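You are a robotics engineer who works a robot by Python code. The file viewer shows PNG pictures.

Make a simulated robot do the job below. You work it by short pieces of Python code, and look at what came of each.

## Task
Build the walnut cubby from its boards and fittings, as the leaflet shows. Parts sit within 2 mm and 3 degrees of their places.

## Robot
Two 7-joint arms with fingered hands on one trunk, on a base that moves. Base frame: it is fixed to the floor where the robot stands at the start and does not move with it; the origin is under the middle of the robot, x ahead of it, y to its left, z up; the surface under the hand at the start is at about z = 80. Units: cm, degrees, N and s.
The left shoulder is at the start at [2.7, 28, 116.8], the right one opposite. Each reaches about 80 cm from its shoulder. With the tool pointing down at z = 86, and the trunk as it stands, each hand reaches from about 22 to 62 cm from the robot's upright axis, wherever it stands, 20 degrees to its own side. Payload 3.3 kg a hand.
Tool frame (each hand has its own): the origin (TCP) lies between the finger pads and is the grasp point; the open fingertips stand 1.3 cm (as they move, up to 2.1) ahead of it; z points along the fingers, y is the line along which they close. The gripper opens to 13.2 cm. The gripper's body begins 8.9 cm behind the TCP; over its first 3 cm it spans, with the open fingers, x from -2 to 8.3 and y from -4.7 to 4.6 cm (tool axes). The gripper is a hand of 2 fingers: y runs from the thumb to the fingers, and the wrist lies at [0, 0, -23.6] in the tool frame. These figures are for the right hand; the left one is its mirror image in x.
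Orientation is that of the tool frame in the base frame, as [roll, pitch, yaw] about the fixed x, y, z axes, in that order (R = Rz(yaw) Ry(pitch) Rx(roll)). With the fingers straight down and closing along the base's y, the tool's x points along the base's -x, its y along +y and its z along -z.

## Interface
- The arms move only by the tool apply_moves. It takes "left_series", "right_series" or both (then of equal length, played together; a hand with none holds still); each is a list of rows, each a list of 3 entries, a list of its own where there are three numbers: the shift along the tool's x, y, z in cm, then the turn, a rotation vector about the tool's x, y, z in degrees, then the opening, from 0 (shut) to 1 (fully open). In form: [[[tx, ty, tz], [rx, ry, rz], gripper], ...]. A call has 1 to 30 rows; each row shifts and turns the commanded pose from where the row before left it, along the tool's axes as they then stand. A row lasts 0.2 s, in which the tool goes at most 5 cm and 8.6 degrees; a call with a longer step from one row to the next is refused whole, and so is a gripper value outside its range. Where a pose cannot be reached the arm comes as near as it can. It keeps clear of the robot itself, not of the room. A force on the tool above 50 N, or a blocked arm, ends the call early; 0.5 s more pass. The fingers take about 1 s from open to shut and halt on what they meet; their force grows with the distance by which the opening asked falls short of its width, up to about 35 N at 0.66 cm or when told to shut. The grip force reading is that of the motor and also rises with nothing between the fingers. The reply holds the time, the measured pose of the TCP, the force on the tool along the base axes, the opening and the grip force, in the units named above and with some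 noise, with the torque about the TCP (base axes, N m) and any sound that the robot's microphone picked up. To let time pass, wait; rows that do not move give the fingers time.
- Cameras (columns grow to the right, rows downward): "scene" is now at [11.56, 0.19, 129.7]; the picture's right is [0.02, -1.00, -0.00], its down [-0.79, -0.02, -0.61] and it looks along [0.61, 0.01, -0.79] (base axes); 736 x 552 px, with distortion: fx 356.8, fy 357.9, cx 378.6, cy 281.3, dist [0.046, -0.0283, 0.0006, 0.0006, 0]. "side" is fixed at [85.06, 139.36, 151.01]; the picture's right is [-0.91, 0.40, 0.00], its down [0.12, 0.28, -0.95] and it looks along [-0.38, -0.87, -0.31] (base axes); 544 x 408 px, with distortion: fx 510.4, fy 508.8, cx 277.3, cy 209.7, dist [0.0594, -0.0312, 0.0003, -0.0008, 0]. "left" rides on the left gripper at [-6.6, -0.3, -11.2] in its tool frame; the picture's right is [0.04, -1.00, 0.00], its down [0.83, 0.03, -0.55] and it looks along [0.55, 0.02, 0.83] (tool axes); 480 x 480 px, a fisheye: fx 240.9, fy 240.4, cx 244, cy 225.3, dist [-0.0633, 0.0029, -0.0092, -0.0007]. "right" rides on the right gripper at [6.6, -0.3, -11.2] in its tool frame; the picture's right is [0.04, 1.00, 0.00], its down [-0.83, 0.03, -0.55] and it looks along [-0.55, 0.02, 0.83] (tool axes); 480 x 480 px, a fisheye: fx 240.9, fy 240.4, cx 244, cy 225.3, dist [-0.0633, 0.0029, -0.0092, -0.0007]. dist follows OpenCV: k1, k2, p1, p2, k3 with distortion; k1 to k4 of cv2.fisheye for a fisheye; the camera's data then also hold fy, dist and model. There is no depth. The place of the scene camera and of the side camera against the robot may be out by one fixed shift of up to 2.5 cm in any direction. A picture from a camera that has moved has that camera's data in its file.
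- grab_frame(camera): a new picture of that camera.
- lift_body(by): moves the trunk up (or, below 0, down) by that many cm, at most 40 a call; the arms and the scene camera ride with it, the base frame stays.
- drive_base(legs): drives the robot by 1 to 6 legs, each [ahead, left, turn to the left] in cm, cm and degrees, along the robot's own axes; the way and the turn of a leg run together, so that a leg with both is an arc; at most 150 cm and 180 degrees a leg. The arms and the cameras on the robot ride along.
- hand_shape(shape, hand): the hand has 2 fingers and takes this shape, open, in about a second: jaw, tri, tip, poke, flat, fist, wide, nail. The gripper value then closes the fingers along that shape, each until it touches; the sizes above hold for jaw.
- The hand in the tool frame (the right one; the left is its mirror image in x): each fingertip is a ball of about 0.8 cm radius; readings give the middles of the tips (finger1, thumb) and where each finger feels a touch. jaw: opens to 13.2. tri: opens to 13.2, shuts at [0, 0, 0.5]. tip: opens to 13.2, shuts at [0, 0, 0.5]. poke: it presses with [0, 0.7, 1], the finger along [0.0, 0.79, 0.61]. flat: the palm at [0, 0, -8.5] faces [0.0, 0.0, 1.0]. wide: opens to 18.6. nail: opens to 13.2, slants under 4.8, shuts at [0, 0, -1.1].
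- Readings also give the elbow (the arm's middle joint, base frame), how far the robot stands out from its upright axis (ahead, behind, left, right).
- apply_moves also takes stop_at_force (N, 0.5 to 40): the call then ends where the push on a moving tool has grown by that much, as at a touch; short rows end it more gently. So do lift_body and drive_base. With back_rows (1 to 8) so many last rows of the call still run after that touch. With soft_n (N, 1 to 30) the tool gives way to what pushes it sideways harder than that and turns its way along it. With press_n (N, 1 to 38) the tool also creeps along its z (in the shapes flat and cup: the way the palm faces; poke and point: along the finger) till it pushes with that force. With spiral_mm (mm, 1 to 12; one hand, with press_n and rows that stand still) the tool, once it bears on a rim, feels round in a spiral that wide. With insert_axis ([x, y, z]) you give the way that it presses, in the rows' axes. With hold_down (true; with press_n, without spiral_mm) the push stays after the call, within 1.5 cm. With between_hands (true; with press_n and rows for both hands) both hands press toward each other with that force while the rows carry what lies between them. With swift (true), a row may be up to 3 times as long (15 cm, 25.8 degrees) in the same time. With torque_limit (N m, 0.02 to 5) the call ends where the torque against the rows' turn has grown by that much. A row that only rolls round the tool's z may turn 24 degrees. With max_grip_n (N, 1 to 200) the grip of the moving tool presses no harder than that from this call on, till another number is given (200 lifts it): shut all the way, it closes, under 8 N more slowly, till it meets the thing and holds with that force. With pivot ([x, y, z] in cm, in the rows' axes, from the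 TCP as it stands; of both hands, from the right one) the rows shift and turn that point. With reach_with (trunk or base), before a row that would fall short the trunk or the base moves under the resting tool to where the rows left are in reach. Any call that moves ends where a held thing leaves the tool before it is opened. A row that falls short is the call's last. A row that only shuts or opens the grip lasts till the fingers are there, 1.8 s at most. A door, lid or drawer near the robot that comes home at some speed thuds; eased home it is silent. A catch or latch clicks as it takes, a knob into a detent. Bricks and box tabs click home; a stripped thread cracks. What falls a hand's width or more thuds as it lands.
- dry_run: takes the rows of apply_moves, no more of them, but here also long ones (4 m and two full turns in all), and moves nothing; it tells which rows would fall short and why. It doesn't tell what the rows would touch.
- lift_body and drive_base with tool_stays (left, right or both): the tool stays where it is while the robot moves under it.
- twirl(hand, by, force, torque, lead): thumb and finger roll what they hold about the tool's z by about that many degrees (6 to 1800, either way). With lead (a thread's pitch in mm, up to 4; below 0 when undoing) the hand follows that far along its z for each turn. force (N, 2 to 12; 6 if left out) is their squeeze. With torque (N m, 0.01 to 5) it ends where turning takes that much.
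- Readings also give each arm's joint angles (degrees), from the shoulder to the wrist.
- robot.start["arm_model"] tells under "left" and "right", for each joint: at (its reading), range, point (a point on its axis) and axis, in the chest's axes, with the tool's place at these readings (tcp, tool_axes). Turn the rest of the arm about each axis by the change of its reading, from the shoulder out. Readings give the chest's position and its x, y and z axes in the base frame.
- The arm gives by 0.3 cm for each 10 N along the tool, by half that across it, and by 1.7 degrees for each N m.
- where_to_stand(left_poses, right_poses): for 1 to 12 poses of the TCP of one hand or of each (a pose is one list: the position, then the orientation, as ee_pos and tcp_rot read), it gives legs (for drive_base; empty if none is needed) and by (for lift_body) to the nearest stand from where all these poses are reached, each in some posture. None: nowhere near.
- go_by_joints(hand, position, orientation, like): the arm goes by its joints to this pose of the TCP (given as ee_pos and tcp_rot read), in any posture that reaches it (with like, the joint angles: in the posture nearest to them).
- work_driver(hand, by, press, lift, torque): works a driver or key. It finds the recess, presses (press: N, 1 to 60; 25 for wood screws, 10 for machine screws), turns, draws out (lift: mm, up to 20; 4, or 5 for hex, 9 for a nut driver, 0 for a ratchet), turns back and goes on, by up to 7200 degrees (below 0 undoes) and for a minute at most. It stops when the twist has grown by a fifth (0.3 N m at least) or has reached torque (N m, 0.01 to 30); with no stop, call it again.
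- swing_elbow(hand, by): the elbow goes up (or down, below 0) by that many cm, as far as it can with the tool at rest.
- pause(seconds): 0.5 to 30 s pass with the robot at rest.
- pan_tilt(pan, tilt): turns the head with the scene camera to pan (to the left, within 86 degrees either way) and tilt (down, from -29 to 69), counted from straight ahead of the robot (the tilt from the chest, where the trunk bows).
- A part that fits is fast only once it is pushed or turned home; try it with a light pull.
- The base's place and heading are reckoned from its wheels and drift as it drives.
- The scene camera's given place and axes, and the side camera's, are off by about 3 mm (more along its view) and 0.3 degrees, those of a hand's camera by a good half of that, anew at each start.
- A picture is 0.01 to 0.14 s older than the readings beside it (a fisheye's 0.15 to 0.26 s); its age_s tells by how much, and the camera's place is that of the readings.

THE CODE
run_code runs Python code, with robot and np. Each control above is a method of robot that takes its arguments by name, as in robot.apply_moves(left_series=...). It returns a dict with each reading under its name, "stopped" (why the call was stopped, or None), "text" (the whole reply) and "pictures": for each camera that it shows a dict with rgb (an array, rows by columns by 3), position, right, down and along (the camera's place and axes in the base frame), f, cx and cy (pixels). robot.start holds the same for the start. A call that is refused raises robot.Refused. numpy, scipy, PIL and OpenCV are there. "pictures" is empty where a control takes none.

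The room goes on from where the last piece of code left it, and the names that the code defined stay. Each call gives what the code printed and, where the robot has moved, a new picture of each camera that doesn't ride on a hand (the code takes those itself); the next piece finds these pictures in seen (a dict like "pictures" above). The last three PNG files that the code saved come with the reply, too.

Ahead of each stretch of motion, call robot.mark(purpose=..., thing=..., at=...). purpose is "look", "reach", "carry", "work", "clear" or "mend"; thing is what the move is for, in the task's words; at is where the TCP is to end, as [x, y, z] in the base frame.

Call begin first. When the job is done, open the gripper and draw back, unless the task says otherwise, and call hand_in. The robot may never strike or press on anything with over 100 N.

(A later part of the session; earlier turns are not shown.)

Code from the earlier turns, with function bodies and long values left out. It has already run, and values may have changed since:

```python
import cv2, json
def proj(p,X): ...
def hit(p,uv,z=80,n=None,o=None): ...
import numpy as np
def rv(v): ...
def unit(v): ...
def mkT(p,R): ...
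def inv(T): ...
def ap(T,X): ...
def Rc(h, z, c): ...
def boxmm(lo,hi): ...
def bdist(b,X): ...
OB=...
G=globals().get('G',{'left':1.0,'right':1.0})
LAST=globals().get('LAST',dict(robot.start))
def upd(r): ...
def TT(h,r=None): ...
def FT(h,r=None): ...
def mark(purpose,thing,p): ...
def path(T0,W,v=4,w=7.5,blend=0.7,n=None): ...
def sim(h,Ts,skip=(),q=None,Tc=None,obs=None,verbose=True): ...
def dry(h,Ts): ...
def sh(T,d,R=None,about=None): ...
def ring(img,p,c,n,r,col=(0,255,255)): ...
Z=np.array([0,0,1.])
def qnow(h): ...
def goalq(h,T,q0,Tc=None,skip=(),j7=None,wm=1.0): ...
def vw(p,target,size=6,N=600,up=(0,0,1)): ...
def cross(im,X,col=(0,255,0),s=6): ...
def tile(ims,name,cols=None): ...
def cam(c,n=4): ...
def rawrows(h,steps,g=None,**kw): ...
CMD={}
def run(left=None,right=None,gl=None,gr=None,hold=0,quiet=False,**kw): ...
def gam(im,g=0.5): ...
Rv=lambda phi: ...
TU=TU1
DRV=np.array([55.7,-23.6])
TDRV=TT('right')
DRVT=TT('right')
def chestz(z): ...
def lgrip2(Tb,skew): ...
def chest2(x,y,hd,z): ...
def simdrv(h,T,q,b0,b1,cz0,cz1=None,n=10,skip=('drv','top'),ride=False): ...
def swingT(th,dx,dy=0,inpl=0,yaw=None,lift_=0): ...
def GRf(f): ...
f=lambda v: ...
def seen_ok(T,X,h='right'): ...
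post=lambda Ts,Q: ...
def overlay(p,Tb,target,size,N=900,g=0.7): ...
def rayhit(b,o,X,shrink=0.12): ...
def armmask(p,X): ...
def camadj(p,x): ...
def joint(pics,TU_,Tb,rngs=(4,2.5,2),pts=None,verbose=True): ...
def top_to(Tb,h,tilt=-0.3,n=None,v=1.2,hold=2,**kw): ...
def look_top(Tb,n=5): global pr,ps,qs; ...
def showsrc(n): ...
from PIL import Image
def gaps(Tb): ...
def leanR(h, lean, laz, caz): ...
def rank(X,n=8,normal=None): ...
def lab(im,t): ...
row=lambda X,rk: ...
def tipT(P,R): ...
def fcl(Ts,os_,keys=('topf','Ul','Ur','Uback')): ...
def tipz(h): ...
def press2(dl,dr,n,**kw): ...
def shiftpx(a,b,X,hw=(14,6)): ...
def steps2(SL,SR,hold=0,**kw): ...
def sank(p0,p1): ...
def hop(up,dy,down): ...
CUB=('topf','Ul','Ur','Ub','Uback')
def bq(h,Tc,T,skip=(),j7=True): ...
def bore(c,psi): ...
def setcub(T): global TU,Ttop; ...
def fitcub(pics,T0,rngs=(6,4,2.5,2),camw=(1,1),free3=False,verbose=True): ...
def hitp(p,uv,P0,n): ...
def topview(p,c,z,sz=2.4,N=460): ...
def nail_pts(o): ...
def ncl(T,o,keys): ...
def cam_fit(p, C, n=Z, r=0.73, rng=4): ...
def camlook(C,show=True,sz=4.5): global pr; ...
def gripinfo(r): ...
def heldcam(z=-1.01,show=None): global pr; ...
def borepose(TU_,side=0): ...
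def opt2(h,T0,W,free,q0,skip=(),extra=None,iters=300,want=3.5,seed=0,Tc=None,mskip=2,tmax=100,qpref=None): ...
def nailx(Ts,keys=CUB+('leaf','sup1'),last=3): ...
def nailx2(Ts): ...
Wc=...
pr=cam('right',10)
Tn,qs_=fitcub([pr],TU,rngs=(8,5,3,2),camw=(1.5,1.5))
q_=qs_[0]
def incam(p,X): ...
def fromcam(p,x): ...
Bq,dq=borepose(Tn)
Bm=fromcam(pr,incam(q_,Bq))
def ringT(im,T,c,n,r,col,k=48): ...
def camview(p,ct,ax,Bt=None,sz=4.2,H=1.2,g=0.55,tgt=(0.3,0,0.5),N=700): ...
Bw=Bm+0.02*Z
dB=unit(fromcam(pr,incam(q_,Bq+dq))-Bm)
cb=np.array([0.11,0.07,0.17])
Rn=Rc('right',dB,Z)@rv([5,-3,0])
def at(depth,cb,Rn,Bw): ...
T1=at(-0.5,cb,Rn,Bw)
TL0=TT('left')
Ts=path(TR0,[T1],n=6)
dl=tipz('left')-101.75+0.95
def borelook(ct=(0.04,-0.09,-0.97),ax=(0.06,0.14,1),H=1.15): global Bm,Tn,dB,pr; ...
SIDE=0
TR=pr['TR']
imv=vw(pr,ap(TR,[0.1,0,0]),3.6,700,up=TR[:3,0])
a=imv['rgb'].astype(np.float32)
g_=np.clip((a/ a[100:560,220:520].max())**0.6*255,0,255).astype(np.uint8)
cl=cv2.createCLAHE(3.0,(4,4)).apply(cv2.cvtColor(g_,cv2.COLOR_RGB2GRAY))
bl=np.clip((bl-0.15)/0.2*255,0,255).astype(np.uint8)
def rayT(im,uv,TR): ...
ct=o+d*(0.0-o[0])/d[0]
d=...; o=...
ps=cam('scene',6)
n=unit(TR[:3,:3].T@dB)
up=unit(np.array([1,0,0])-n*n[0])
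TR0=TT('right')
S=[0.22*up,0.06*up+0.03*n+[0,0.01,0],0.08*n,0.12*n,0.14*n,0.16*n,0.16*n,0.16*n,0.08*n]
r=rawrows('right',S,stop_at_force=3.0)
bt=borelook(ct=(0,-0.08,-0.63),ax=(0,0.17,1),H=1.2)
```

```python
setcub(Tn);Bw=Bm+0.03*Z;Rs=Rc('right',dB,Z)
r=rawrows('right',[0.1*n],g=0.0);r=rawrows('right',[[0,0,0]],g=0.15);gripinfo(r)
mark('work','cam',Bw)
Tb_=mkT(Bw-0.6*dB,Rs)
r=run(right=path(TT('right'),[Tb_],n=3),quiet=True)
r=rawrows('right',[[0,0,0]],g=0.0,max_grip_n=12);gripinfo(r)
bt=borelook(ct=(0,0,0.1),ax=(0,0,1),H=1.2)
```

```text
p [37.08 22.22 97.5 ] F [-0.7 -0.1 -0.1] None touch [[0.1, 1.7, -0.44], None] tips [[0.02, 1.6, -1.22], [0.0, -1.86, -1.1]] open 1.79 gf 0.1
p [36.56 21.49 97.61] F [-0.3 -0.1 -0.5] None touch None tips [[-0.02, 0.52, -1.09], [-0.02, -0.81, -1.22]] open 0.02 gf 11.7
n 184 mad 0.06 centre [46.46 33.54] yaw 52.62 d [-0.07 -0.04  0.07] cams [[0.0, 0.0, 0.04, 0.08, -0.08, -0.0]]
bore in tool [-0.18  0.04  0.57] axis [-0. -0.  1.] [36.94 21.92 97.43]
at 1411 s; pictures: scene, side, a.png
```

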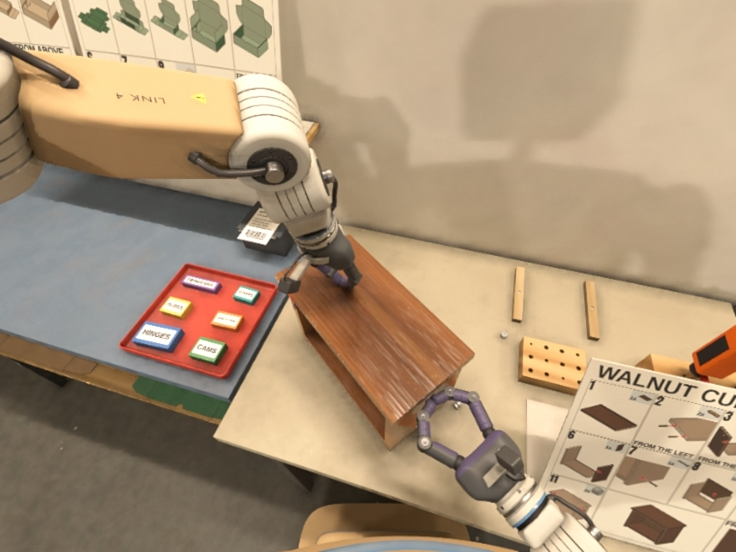

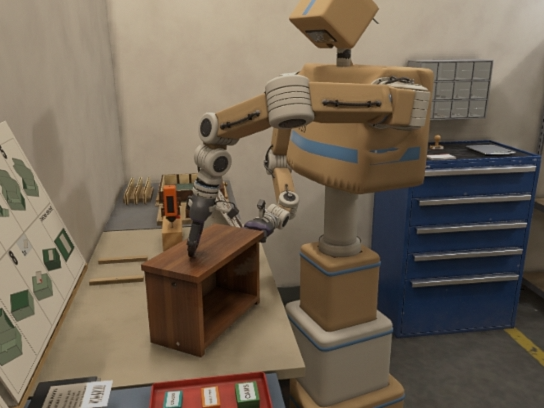

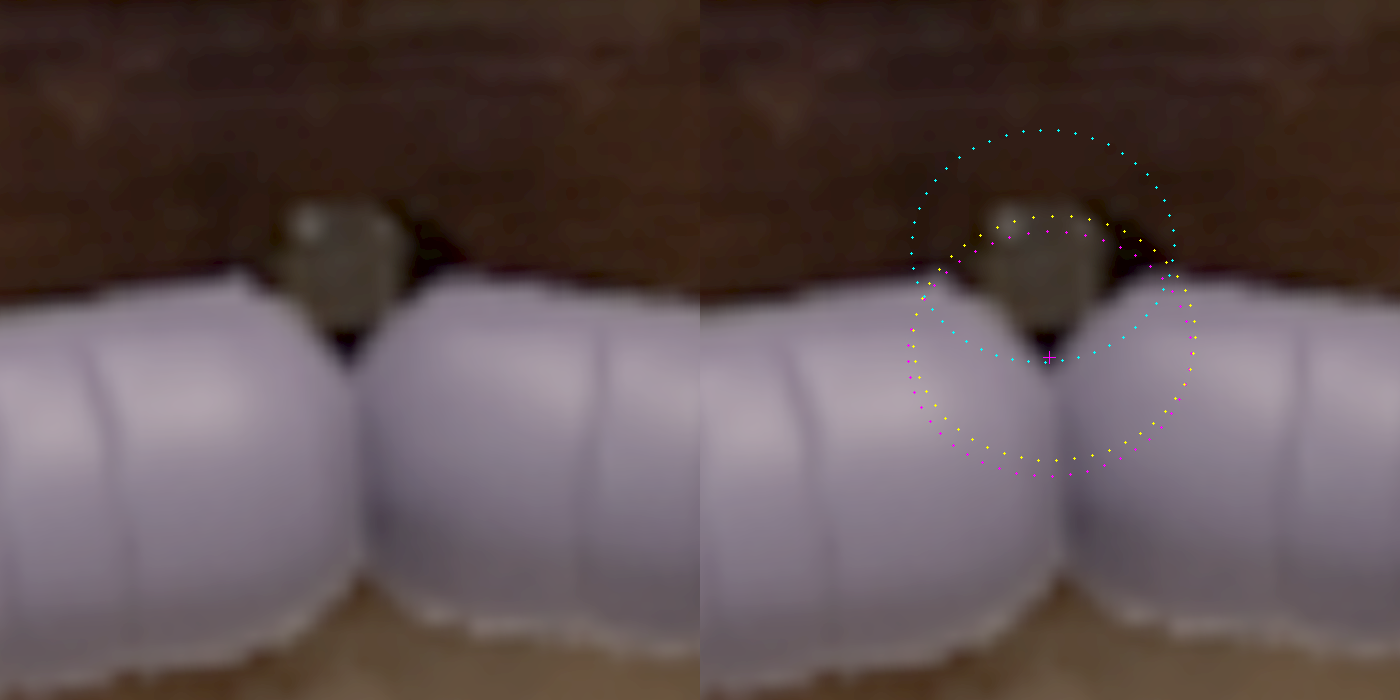

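```python
ps=cam('scene',8);pd=cam('side',4)
Xf=hit(ps,np.array([458,405.]),80.7);print(Xf, ap(inv(TU),Xf))
tile([gam(vw(ps,Xf,6,700,up=(1,0,0)),0.8),gam(vw(pr,Xf,8,700),0.7)],'a.png')
Image.fromarray(pr['rgb'].astype(np.uint8)).save('b.png')
print(LAST.get('heard'),LAST['text'][-600:])
```

```text
[42.94 14.93 80.7 ] [-3.59 -0.49 -0.5 ]
thud _ft_torque: [0.0, 0.02, 0.0]
right_opening: 0.02
right_grip_force: 11.7
right_shape: nail
right_fingertips: [[-0.02, 0.52, -1.09], [-0.02, -0.81, -1.22]]
right_joint angles: [-3.4, 29.7, -75.2, 94.4, 40.7, 17.1, 109.0]
right_elbow: [13.34, -22.38, 110.73]
right joints allow a turn about the tool's z of: [100.0, -300.0]
trunk travel left (down, up): [-65.6, 10.5]
robot x, y, heading: [10.65, 18.16, 1.9]
stands out: [50.2, 30.4, 35.0, 47.0]
chest position: [10.87, 17.93, 137.42]
chest axes: [[0.9994, 0.0342, -0.0023], [-0.0342, 0.9994, 0.0008], [0.0023, -0.0007, 1.0]]
head pan, tilt: [0.1, 51.9]
at 1411 s; pictures: a.png, b.png
```

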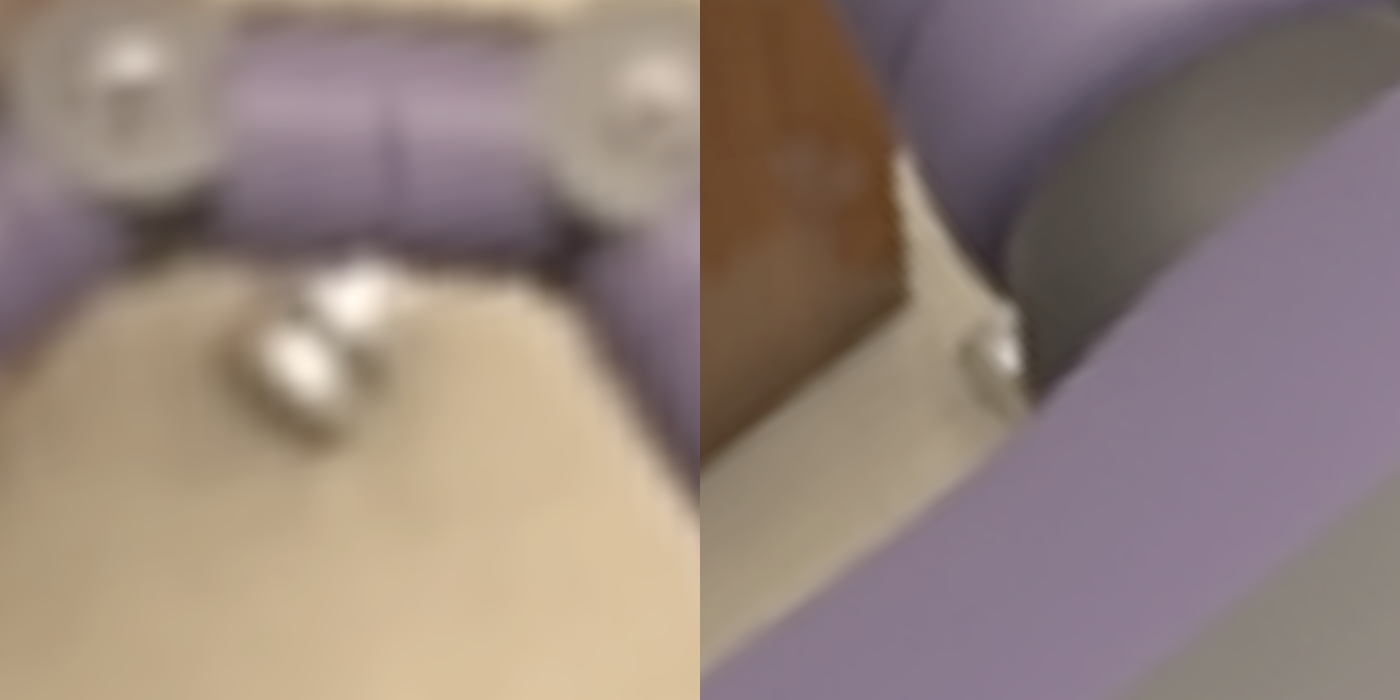

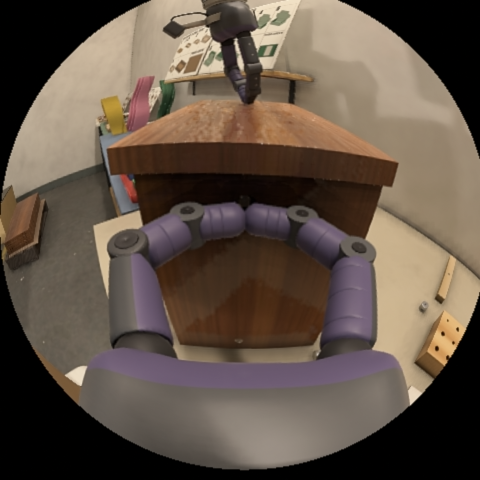

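```python
print(LAST['text'][:500]);print('heard' in r, [k for k in r if k not in ('pictures','text')][:6])
pics={k:v for k,v in globals().items() if isinstance(v,dict) and 'rgb' in v and 'position' in v and v.get('name') in ('left','right')}
out=[]
for C,az0,nm in ((np.array([60.75,7.03,80.6]),-38,'c1'),(np.array([53.5,6.7,80.6]),4,'c2')):
    for k,v in pics.items():
        d=v['position']-C;dist=np.linalg.norm(d)
        if -d@v['along']/dist<0.55 or dist>42: continue
        out.append((nm,k,round(dist),round((np.degrees(np.arctan2(d[1],d[0]))-az0+180)%360-180),round(np.degrees(np.arcsin(d[2]/dist))),C))
for o in sorted(out,key=lambda o:(o[0],o[3])): print(o[:5],end=' ')
```

```text
clock: 1411.0
left_ee_pos: [57.8, 27.75, 102.94]
left_tcp_rot: [179.9, -14.5, -27.0]
left_wrist_force: [-2.6, 0.9, 21.7]
left_mean force: [-2.49, 0.6, 21.51]
left_ft_torque: [0.05, 0.01, -0.01]
left_opening: 0.02
left_grip_force: 35.3
left_shape: wide
left_fingertips: [[0.04, 0.2, 0.39], [-0.06, -0.52, 0.29]]
left_joint angles: [97.2, 5.3, -115.6, 78.3, -56.4, 1.4, 46.0]
left_elbow: [40.92, 47.18, 139.94]
right_ee_pos: [40.65, 13.3, 97.61]
right_tcp_rot: [113.8, -89.9, 106.6]
right_wrist_force: 
False ['stopped', 'clock', 'left_ee_pos', 'left_tcp_rot', 'left_wrist_force', 'left_mean force']
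('c1', 'R15', 41, -179, 51) ('c1', 'R16', 41, -179, 51) ('c1', 'R20', 41, -179, 48) ('c1', 'R33', 41, -158, 70) ('c1', 'R34', 40, -158, 69) ('c1', 'R36', 40, -156, 70) ('c1', 'pr', 40, -152, 37) ('c1', 'q_', 41, -149, 35) ('c1', 'pr2', 21, -125, 80) ('c1', 'RB3', 12, -92, 69) ('c1', 'R25', 36, -73, 74) ('c1', 'R26', 36, -73, 74) ('c1', 'R21', 22, -70, 63) ('c1', 'R22', 18, -69, 56) ('c1', 'R23', 18, -69, 56) ('c1', 'R24', 21, -69, 61) ('c1', 'p1', 26, -67, 40) ('c1', 'R27', 19, -54, 60) ('c1', 'R30', 23, -54, 64) ('c1', 'R28', 18, -53, 57) ('c1', 'R29', 18, -53, 57) ('c1', 'RB', 25, 69, 69) ('c1', 'RB2', 17, 69, 57) ('c1', 'L13', 38, 165, 12) ('c1', 'L14', 38, 165, 12) ('c1', 'L15', 38, 165, 12) ('c2', 'p1', 25, -87, 41) ('c2', 'R25', 36, -71, 75) ('c2', 'R26', 36, -71, 75) ('c2', 'R21', 22, -70, 63) ('c2', 'R22', 18, -70, 56) ('c2', 'R24', 21, -70, 60) ('c2', 'R23', 18, -69, 56) ('c2', 'R28', 19, -58, 52) ('c2', 'R29', 19, -58, 52) ('c2', 'R30', 23, -58, 60) ('c2', 'R27', 20, -57, 55) ('c2', 'RB', 28, 14, 56) ('c2', 'RB2', 21, 14, 42) ('c2', 'R15', 38, 126, 57) ('c2', 'R16', 38, 126, 57) ('c2', 'R20', 38, 128, 54) ('c2', 'R34', 38, 143, 78) ('c2', 'R32', 40, 144, 79) ('c2', 'R33', 40, 144, 79) ('c2', 'R31', 41, 145, 80) ('c2', 'R35', 40, 146, 80) ('c2', 'R36', 39, 146, 79) ('c2', 'R37', 41, 147, 80) ('c2', 'pr', 34, 162, 44) ('c2', 'q_', 35, 167, 42)
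at 1411 s; pictures: none, as the robot has not moved
```

```python
pr=cam('right',12);pics['pr']=pr
Ca=np.array([60.75,7.03,80.6]);Cb=np.array([53.5,6.7,80.6])
def tl(k,C,sz=3.2): 
    im=vw(pics[k],C,sz,280);a=im['rgb'].astype(np.float32);lo,hi=np.percentile(a,[0.5,99.7]);return lab((np.clip((a-lo)/(hi-lo),0,1)**0.75*255),k)
rows_=[np.hstack([tl(k,Ca) for k in ('L13','L14','L15','pr','R15')]),np.hstack([tl(k,Ca) for k in ('RB3','p1','RB2','R23','R28')]),np.hstack([tl(k,Cb) for k in ('RB2','RB','p1','R15','R20')])]
Image.fromarray(np.vstack(rows_)).save('a.png')
ps=cam('scene',12);tile([gam(vw(ps,Xf,4,700,up=(1,0,0)),0.9),gam(vw(ps,Ca,4,700,up=(1,0,0)),0.9)],'b.png')
```

```text
at 1411 s; pictures: a.png, b.png
```

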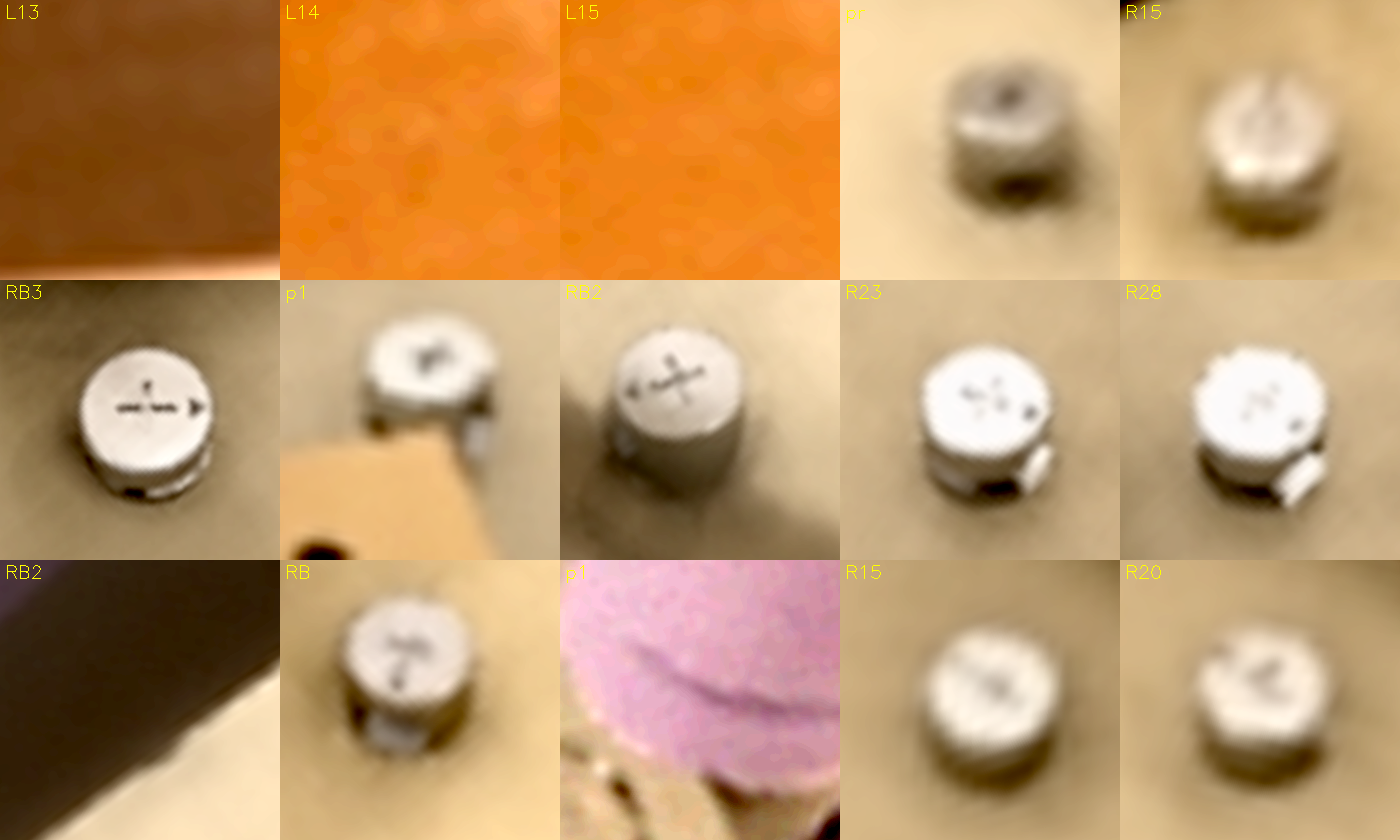

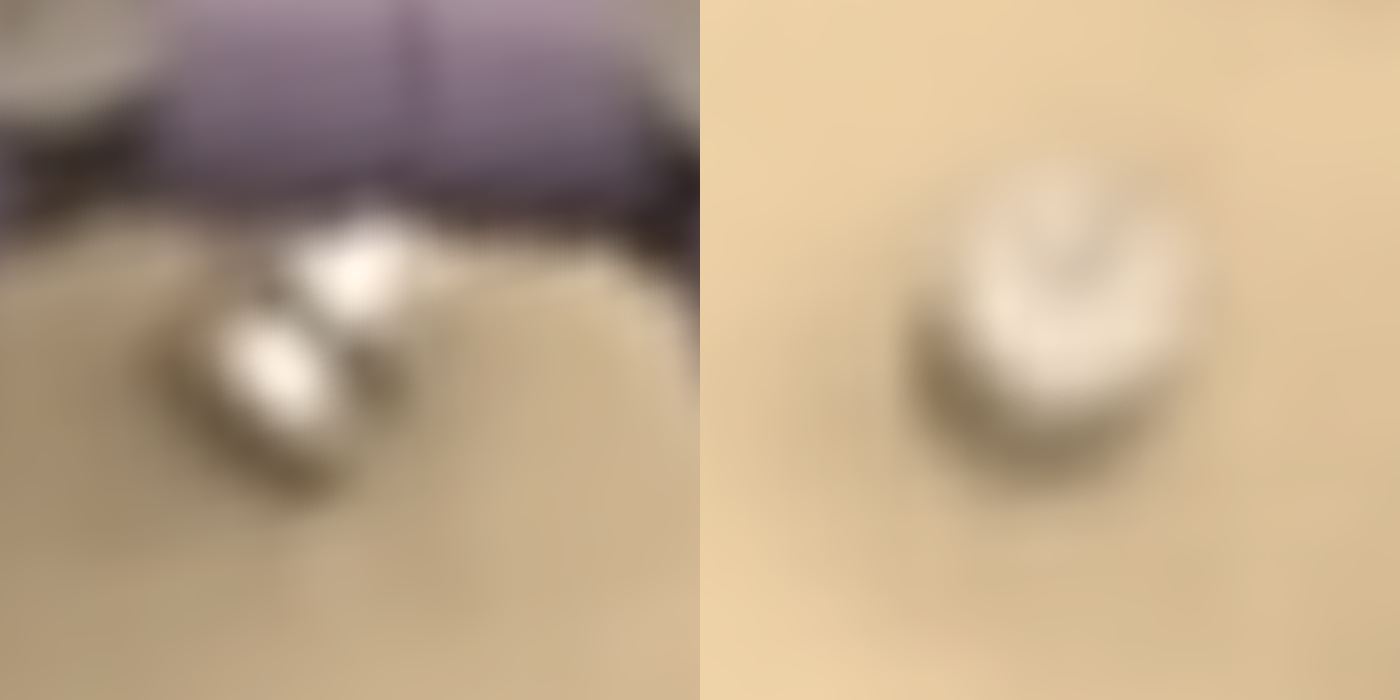

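```python
OB['cam2']=boxmm(Xf-0.9,Xf+0.9)
TR0=TT('right');q0=qnow('right')
TDh=mkT([55.7,-23.65,107],Rv(-6));print(goalq('right',TDh,np.array([90,20,-110,80,-60,0,-130.]),skip=('drv',),j7=-130).round())
KEYS=CUB+('leaf','sup1','drv','green')
def nx(Ts):
    e=nailx(Ts,KEYS,last=1);e[:3]+=3;return e
W0=[sh(TR0,-3*TR0[:3,2])]+[w.copy() for w in Wc[5:1:-1]]+[mkT([50,4,112],Wc[1][:3,:3]),mkT([54,-10,112],Rv(-50)),TDh]
Wd=opt2('right',TR0,W0,[1,2,3,4,5,6],q0,skip=('table',),extra=nx,iters=800,want=3.6,tmax=150,seed=1)
for T in Wd: print(T[:3,3].round(1),T[:3,2].round(2),T[:3,0].round(2))
Ts=path(TR0,Wd,w=8.3);Q,E,c=sim('right',Ts,skip=('table',));print(c.round(1));print(nx(Ts).round(1));print(Q[::4].round());print(dry('right',Ts)[:300])
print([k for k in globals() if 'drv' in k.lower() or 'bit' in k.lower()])
```

```text
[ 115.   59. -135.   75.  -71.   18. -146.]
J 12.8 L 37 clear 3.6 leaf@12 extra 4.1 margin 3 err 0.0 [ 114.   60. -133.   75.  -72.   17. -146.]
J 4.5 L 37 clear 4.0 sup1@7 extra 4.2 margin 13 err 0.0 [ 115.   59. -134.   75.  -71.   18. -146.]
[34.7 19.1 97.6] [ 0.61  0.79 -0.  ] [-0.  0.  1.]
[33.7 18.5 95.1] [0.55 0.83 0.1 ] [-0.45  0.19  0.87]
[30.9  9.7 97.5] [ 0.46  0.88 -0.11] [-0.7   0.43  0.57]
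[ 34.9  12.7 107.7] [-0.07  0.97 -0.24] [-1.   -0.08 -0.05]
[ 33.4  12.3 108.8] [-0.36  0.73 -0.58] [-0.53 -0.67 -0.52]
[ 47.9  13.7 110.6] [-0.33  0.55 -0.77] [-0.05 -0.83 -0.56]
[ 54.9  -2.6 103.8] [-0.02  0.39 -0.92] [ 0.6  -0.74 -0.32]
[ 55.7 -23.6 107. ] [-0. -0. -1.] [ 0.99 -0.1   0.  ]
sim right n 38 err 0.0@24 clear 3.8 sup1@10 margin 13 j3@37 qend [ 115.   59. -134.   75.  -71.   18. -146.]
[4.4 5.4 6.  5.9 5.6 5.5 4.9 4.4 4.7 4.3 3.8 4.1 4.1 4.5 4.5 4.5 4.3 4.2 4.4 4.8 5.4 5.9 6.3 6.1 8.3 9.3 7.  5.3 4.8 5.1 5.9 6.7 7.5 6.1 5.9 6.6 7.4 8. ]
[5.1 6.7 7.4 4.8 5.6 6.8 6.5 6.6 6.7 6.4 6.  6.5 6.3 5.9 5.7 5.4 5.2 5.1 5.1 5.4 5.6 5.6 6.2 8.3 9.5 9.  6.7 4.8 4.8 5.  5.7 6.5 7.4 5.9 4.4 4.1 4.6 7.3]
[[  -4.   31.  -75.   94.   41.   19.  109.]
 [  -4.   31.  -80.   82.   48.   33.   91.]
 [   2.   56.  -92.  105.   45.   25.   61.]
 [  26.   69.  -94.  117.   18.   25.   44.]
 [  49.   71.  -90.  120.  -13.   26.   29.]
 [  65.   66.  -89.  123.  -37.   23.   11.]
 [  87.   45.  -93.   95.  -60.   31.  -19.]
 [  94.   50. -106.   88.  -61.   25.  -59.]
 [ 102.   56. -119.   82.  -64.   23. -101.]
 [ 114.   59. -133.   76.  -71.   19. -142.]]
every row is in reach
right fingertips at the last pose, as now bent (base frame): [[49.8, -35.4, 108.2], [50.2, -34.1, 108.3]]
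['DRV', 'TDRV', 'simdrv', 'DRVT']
at 1411 s; pictures: scene, side
```

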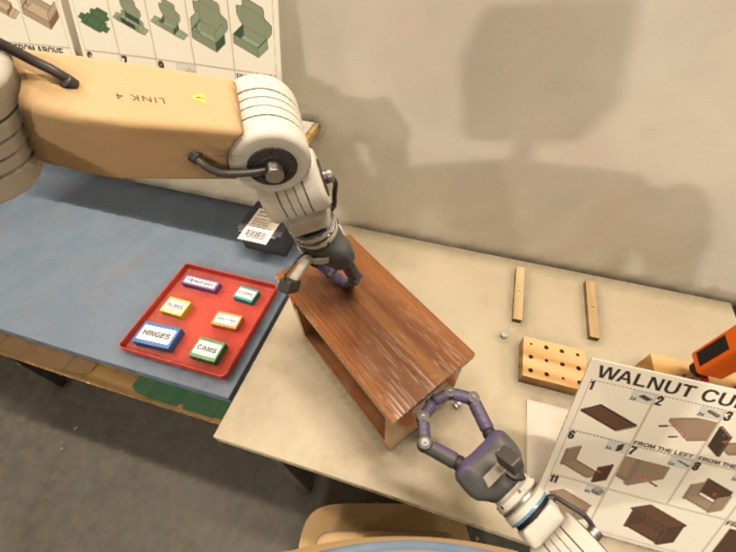

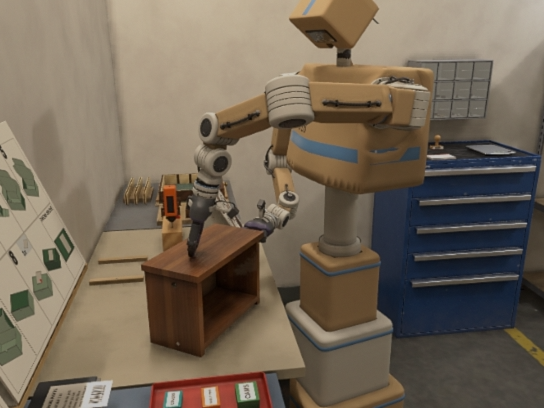

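```python
Wd[6][:3,3]=[54.5,-3,108];Wd[1][:3,3]=[33.3,16.8,96.5]
Ts=path(TR0,Wd,w=8.3);Q,E,c=sim('right',Ts,skip=('table',));print(nx(Ts).min())
print(DRV,np.round(TDRV,2),np.round(DRVT,2) if not isinstance(DRVT,tuple) else [np.round(x,1) for x in DRVT])
if c.min()>3.3 and nx(Ts).min()>3:
    mark('reach','electric driver',TDh[:3,3]);k=24
    r=run(right=Ts[:k],quiet=True);print(qnow('right'),Q[k-1].round(),r['stopped'])
    prW=cam('right',1)
    Q2,E2,c2=sim('right',Ts[k:],skip=('table',))
    if not r['stopped'] and c2.min()>2.5 and E2.max()<0.3:
        CMD['right']=Ts[k-1];r=run(right=Ts[k:]);
        r=upd(robot.hand_shape(shape='jaw',hand='right'));G['right']=1.0
        pr=cam('right',5);ps=cam('scene',8)
        im=vw(pr,np.array([55.7,-23.65,100]),16,700,up=pr['TR'][:3,0]);cross(im,np.array([55.7,-23.65,102.4]));cross(im,np.array([55.7,-23.65,86.3]),(255,255,0))
        tile([im,vw(ps,Xf,6,700,up=(1,0,0))],'a.png')
```

```text
sim right n 38 err 0.0@24 clear 3.8 sup1@10 margin 10 j5@35 qend [ 113.   60. -131.   75.  -73.   16. -147.]
4.862873626102211
[ 55.7 -23.6] [[  1.    -0.09   0.    55.7 ]
 [ -0.09  -1.     0.   -23.55]
 [  0.    -0.    -1.    93.55]
 [  0.     0.     0.     1.  ]] [[  0.99  -0.13  -0.02  55.57]
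 [ -0.13  -0.99   0.02 -23.69]
 [ -0.02  -0.02  -1.    93.62]
 [  0.     0.     0.     1.  ]]
[ 79.3  52.  -86.3 106.9 -56.8  27.3  -7.5] [ 81.  51. -89. 105. -56.  29.  -8.] None
sim right n 14 err 0.0@0 clear 6.7 leaf@4 margin 8 j5@11 qend [ 111.   61. -127.   75.  -75.   15. -148.]
t 1420.2 stopped: None chest z 137.27 {}
  right p [ 55.6  -23.69 106.89] z [-0.001, 0.007, -1.0] y [-0.108, -0.994, -0.007] F [-0.6 -0.5 -0.4] M [ 0.   -0.02  0.01] open 0.02 gf 11.6 tips [[0.01, 0.4, -1.14], [0.08, -0.73, -1.23]] q [114, 62, -128, 77, -75, 15, -147]
at 1421 s; pictures: scene, side, a.png
```

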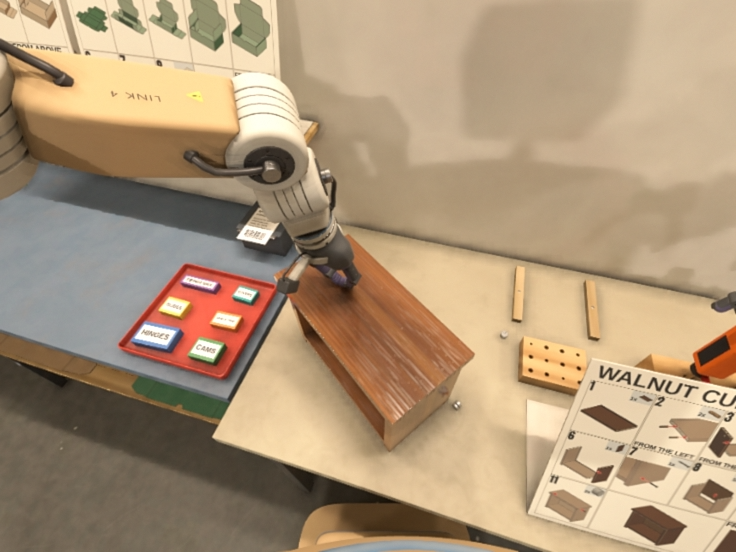

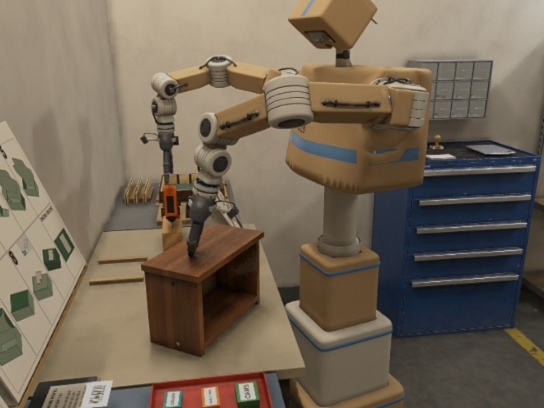

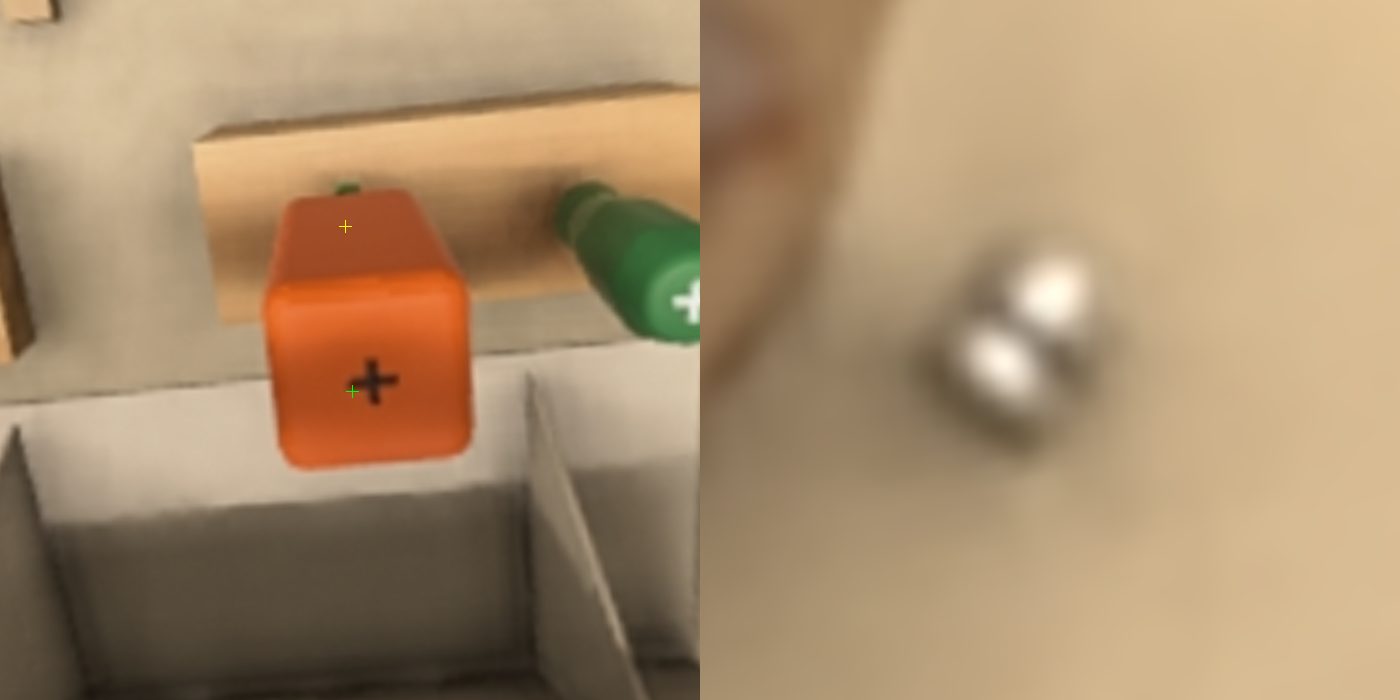

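```python
im=vw(pr,np.array([55.7,-23.65,100]),16,700,up=pr['TR'][:3,0])
Dc=hit(im,np.array([372,382.]),102.4);e1=hit(im,np.array([295,469.]),102.3);e2=hit(im,np.array([460,459.]),102.3)
yawD=np.degrees(np.arctan2(*(e2-e1)[[1,0]]))+90;print(Dc.round(2),yawD,np.linalg.norm(hit(im,np.array([273,380.]),102.2)-hit(im,np.array([472,375.]),102.2)))
print('hole of green',hit(im,np.array([585,212.]),86.3).round(2))
Tg=mkT([Dc[0],Dc[1]+0.05,94.6],Rv(float(np.clip(yawD,-9,0))));TR0=TT('right')
Ts=path(TR0,[sh(Tg,10.5*Z),Tg],v=3,n=9);_=sim('right',Ts,skip=('drv','green','holder'))
r=run(right=Ts,gr=0.43,max_grip_n=200,stop_at_force=None) if False else None
r=rawrows('right',[[0,0,0]]*1,g=0.43,max_grip_n=200);print(LAST['right_opening'])
r=run(right=path(TT('right'),[sh(Tg,10.5*Z),Tg],v=3))
if not r['stopped']:
    r=rawrows('right',[[0,0,0.25]]*3+[[0,0,0.15]]*6,stop_at_force=4);gripinfo(r)
```

```text
[ 55.84 -24.08 102.4 ] -2.8495722923555746 4.0512712669769995
hole of green [ 55.21 -32.77  86.3 ]
sim right n 9 err 0.0@6 clear 8.8 leaf@8 margin 11 j5@0 qend [  91.   56. -130.   65.  -54.   15. -148.]
5.64
t 1425.7 stopped: None chest z 137.27 {}
  right p [ 55.89 -23.96  94.47] z [-0.002, -0.002, -1.0] y [-0.047, -0.999, 0.002] F [0.4 1.1 0.4] M [-0.02  0.01 -0.03] open 5.64 gf 0.1 tips [[0.02, 3.68, 0.56], [0.03, -3.63, 0.42]] q [91, 56, -129, 66, -54, 14, -149]
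p [ 55.89 -24.08  93.5 ] F [-0.5  0.3  1.8] stopped in row 8 (right hand): the force on the tool changed by as much as was asked; the commanded pose now lies on the row's line, as far along as the tool got touch None tips [[0.02, 3.68, 0.56], [0.03, -3.63, 0.42]] open 5.64 gf 0.0
at 1428 s; pictures: scene, side
```

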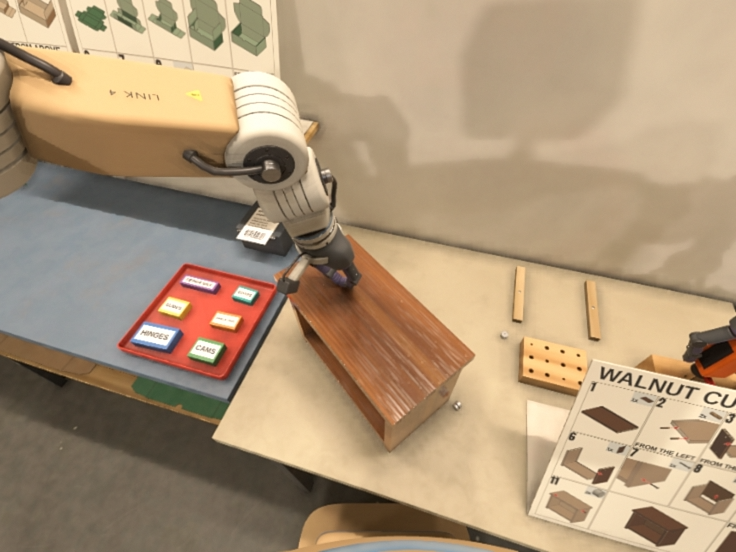

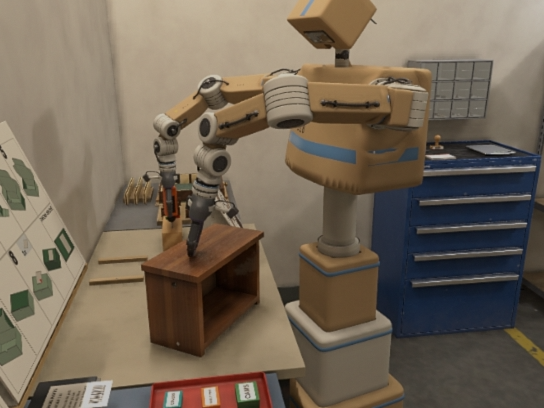

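```python
r=rawrows('right',[[0,0,0]],g=0.0,max_grip_n=200);gripinfo(r)
TDg=TT('right').copy();TR0=TDg
TIP=np.array([0.35,0.2,12.95]);C1=np.array([60.75,7.03,81.15])
R1=Rv(-100);T1=mkT(C1+2.5*Z-R1@TIP,R1)
W=[sh(TR0,8*Z),mkT([56.3,-21,104.5],Rv(-8)),mkT([59,-3,103],Rv(-72)),sh(T1,2.5*Z),T1]
Ts=path(TR0,W,v=3.5,w=8);Q,E,c=sim('right',Ts,skip=('drv','holder','green'))
DP=np.array([[0,0,z] for z in (-8,-5,-2,1,4,6.5,9,11,12.9)]);DR=np.array([2.8,2.8,2.8,2.8,2.8,1.6,0.8,0.4,0.3])
def drvx(Ts,keys): 
    X=np.stack([ap(T,DP+[0.2,0.1,0]) for T in Ts]);return np.min([(bdist(OB[k],X)-DR).min(1) for k in keys],0)
print(drvx(Ts,('holder','block','leaf','green','sup1')+CUB).round(1))
if LAST['right_opening']>3.3 and E.max()<0.3:
    mark('carry','electric driver',T1[:3,3])
    r=run(right=Ts,hold=1)
    pr=cam('right',6);ps=cam('scene',6)
    i1=vw(pr,C1+1.5*Z,7,700,up=pr['TR'][:3,0]);i2=vw(ps,C1+1.5*Z,7,700)
    for im in (i1,i2): cross(im,ap(pr['TR'],TIP),(0,255,0));cross(im,C1,(255,0,255))
    tile([i1,i2],'a.png')
```

```text
p [ 55.98 -24.02  93.6 ] F [-0.4  1.3  2.3] None touch [[-0.19, 2.17, -8.77], [0.21, -2.41, 0.43]] tips [[-0.01, 2.73, 0.37], [0.0, -3.0, 0.55]] open 4.38 gf 34.8
sim right n 18 err 0.0@17 clear 8.9 leaf@11 margin 9 j5@12 qend [  83.    8. -111.   35.  -71.   13.  -36.]
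[-2.9 -1.7  1.3  3.6  4.6  4.7  5.3  6.5  7.9  7.2  7.   6.8  6.3  5.4  4.4  3.6  3.3  3.4]
t 1436.1 stopped: None chest z 137.26 {'right_touch': [[-0.15, 2.1, 0.38], [0.1, -2.31, 0.42]]}
  right p [61.    7.31 96.43] z [0.006, -0.006, -1.0] y [-0.985, 0.172, -0.007] F [-0.1  0.2 -3. ] M [ 0.   -0.01 -0.05] open 3.91 gf 35.2 tips [[-0.02, 2.51, 0.4], [0.03, -2.72, 0.38]] q [85, 11, -114, 43, -68, 13, -30]
at 1436 s; pictures: scene, side, a.png
```

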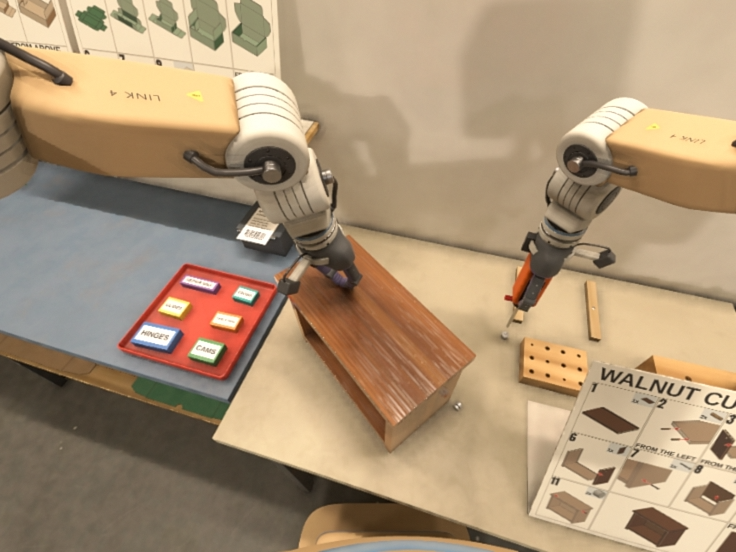

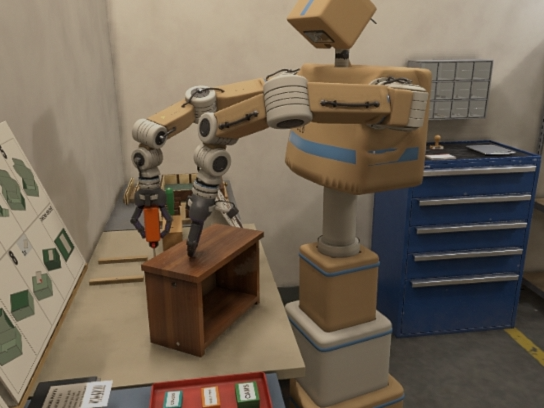

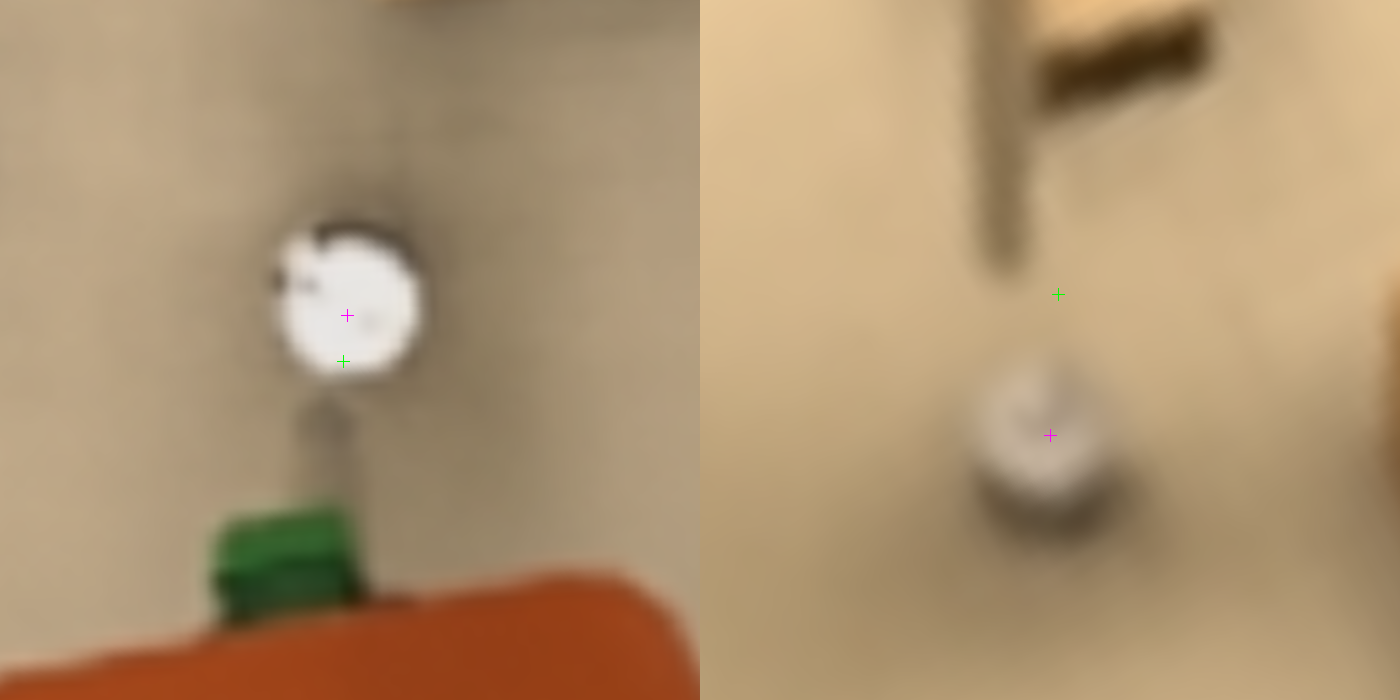

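```python
showsrc('reloff');showsrc('tri')
def stretch(im,g=1.0,lo=0.3,hi=99.9):
    a=im['rgb'].astype(np.float32);l,h=np.percentile(a,[lo,hi]);return dict(im,rgb=np.ascontiguousarray((np.clip((a-l)/(h-l),0,1)**g*255).astype(np.uint8)))
pr=cam('right',12);ps=cam('scene',12);TR=pr['TR']
Cr=cam_fit(pr,C1);print('cam by hand cam',Cr.round(2))
i1=vw(pr,C1+1.5*Z,4,700,up=TR[:3,0]);i2=vw(ps,C1+1.5*Z,5,700)
b1=i1['rgb'].astype(np.float32);b1=b1[...,2]/(b1.sum(2)+1)
tile([stretch(i1,1.3),stretch(i2,1.3)],'a.png')
```

```text
reloff not found
tri not found
cam by hand cam [60.74  6.94 81.15]
at 1436 s; pictures: a.png
```

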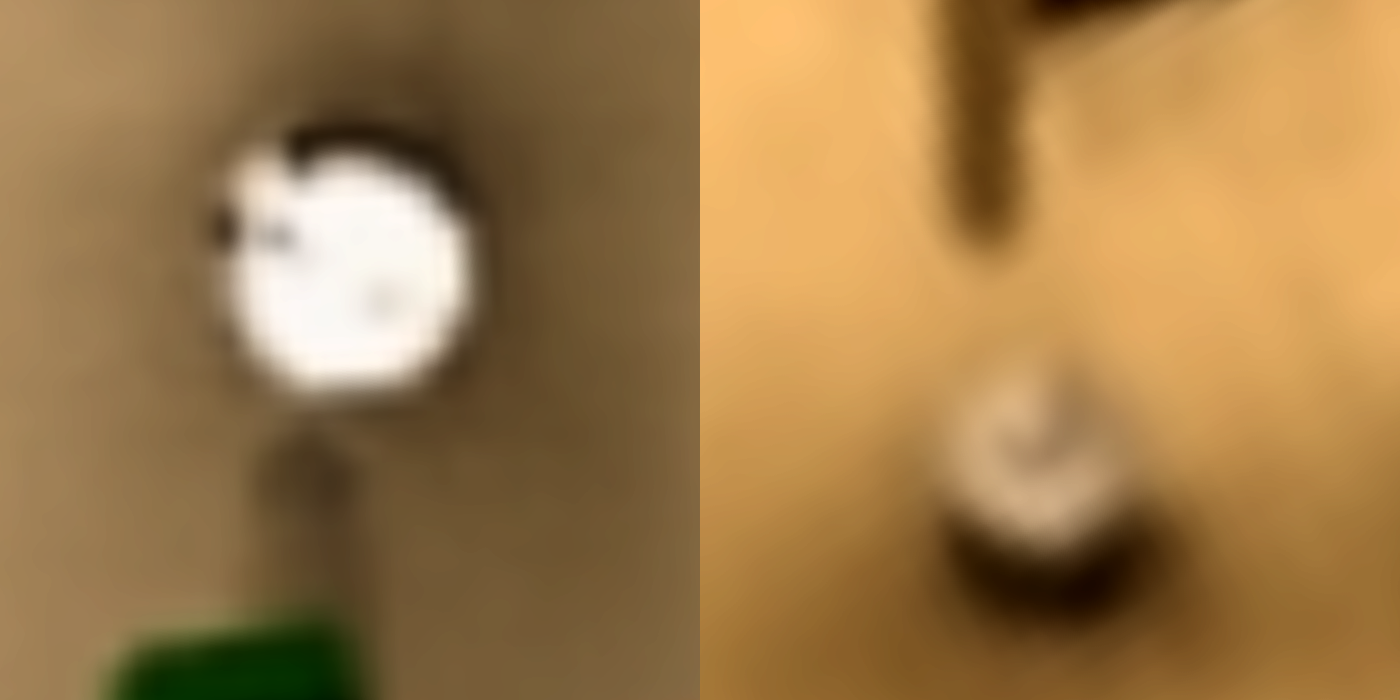

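```python
def off2(obs,X):
    # offset (moving - goal) from several views, each corrected so that the goal sits at X
    A=[];b=[]
    for im,um,ug in obs:
        sft=proj(im,X)-np.array(ug,float);P=hit(im,np.array(um,float)+sft,im['position'][2]-1);d=unit(P-im['position']);M=np.eye(3)-np.outer(d,d);w=im.get('w',1.0)
        A.append(M*w);b.append(M@(im['position']-X)*w)
    A=np.vstack(A);b=np.concatenate(b);x=np.linalg.lstsq(A,b,rcond=None)[0];print('res',(A@x-b).round(2));return x
dx=off2([(i1,(305,456),(350,277)),(i2,(288,262),(338,452))],Cr);tipw=Cr+dx;TIP=ap(inv(TR),tipw);print(dx.round(2),'tip in tool',TIP.round(2))
ax=unit(TIP-np.array([0,-0.1,0.4]));print('driver axis in tool (guess)',ax.round(3))
```

```text
res [-0.06 -0.08 -0.02  0.06  0.08  0.02]
[0.31 0.36 2.23] tip in tool [-0.07  0.04 13.05]
driver axis in tool (guess) [-0.01  0.01  1.  ]
at 1436 s; pictures: none, as the robot has not moved
```

```python
TIP=np.array([-0.03,-0.02,13.0]);T1=mkT(Cr+0.6*Z-R1@TIP,R1)
mark('reach','cam',T1[:3,3])
r=run(right=path(TT('right'),[T1],n=4),hold=2,quiet=True)
pr=cam('right',12);ps=cam('scene',12);TR=pr['TR'];print((ap(TR,TIP)-Cr).round(2))
i1=vw(pr,Cr+0.3*Z,4,700,up=TR[:3,0]);i2=vw(ps,Cr+0.3*Z,5,700);a,b=stretch(i1,1.3),stretch(i2,1.3)
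for im in (a,b): cross(im,ap(TR,TIP),(0,255,0));cross(im,Cr,(255,0,255));ring(im['rgb'],im,Cr,Z,0.73,(255,0,255))
tile([a,b],'a.png')
```

```text
[0.   0.08 0.47]
at 1437 s; pictures: scene, side, a.png
```

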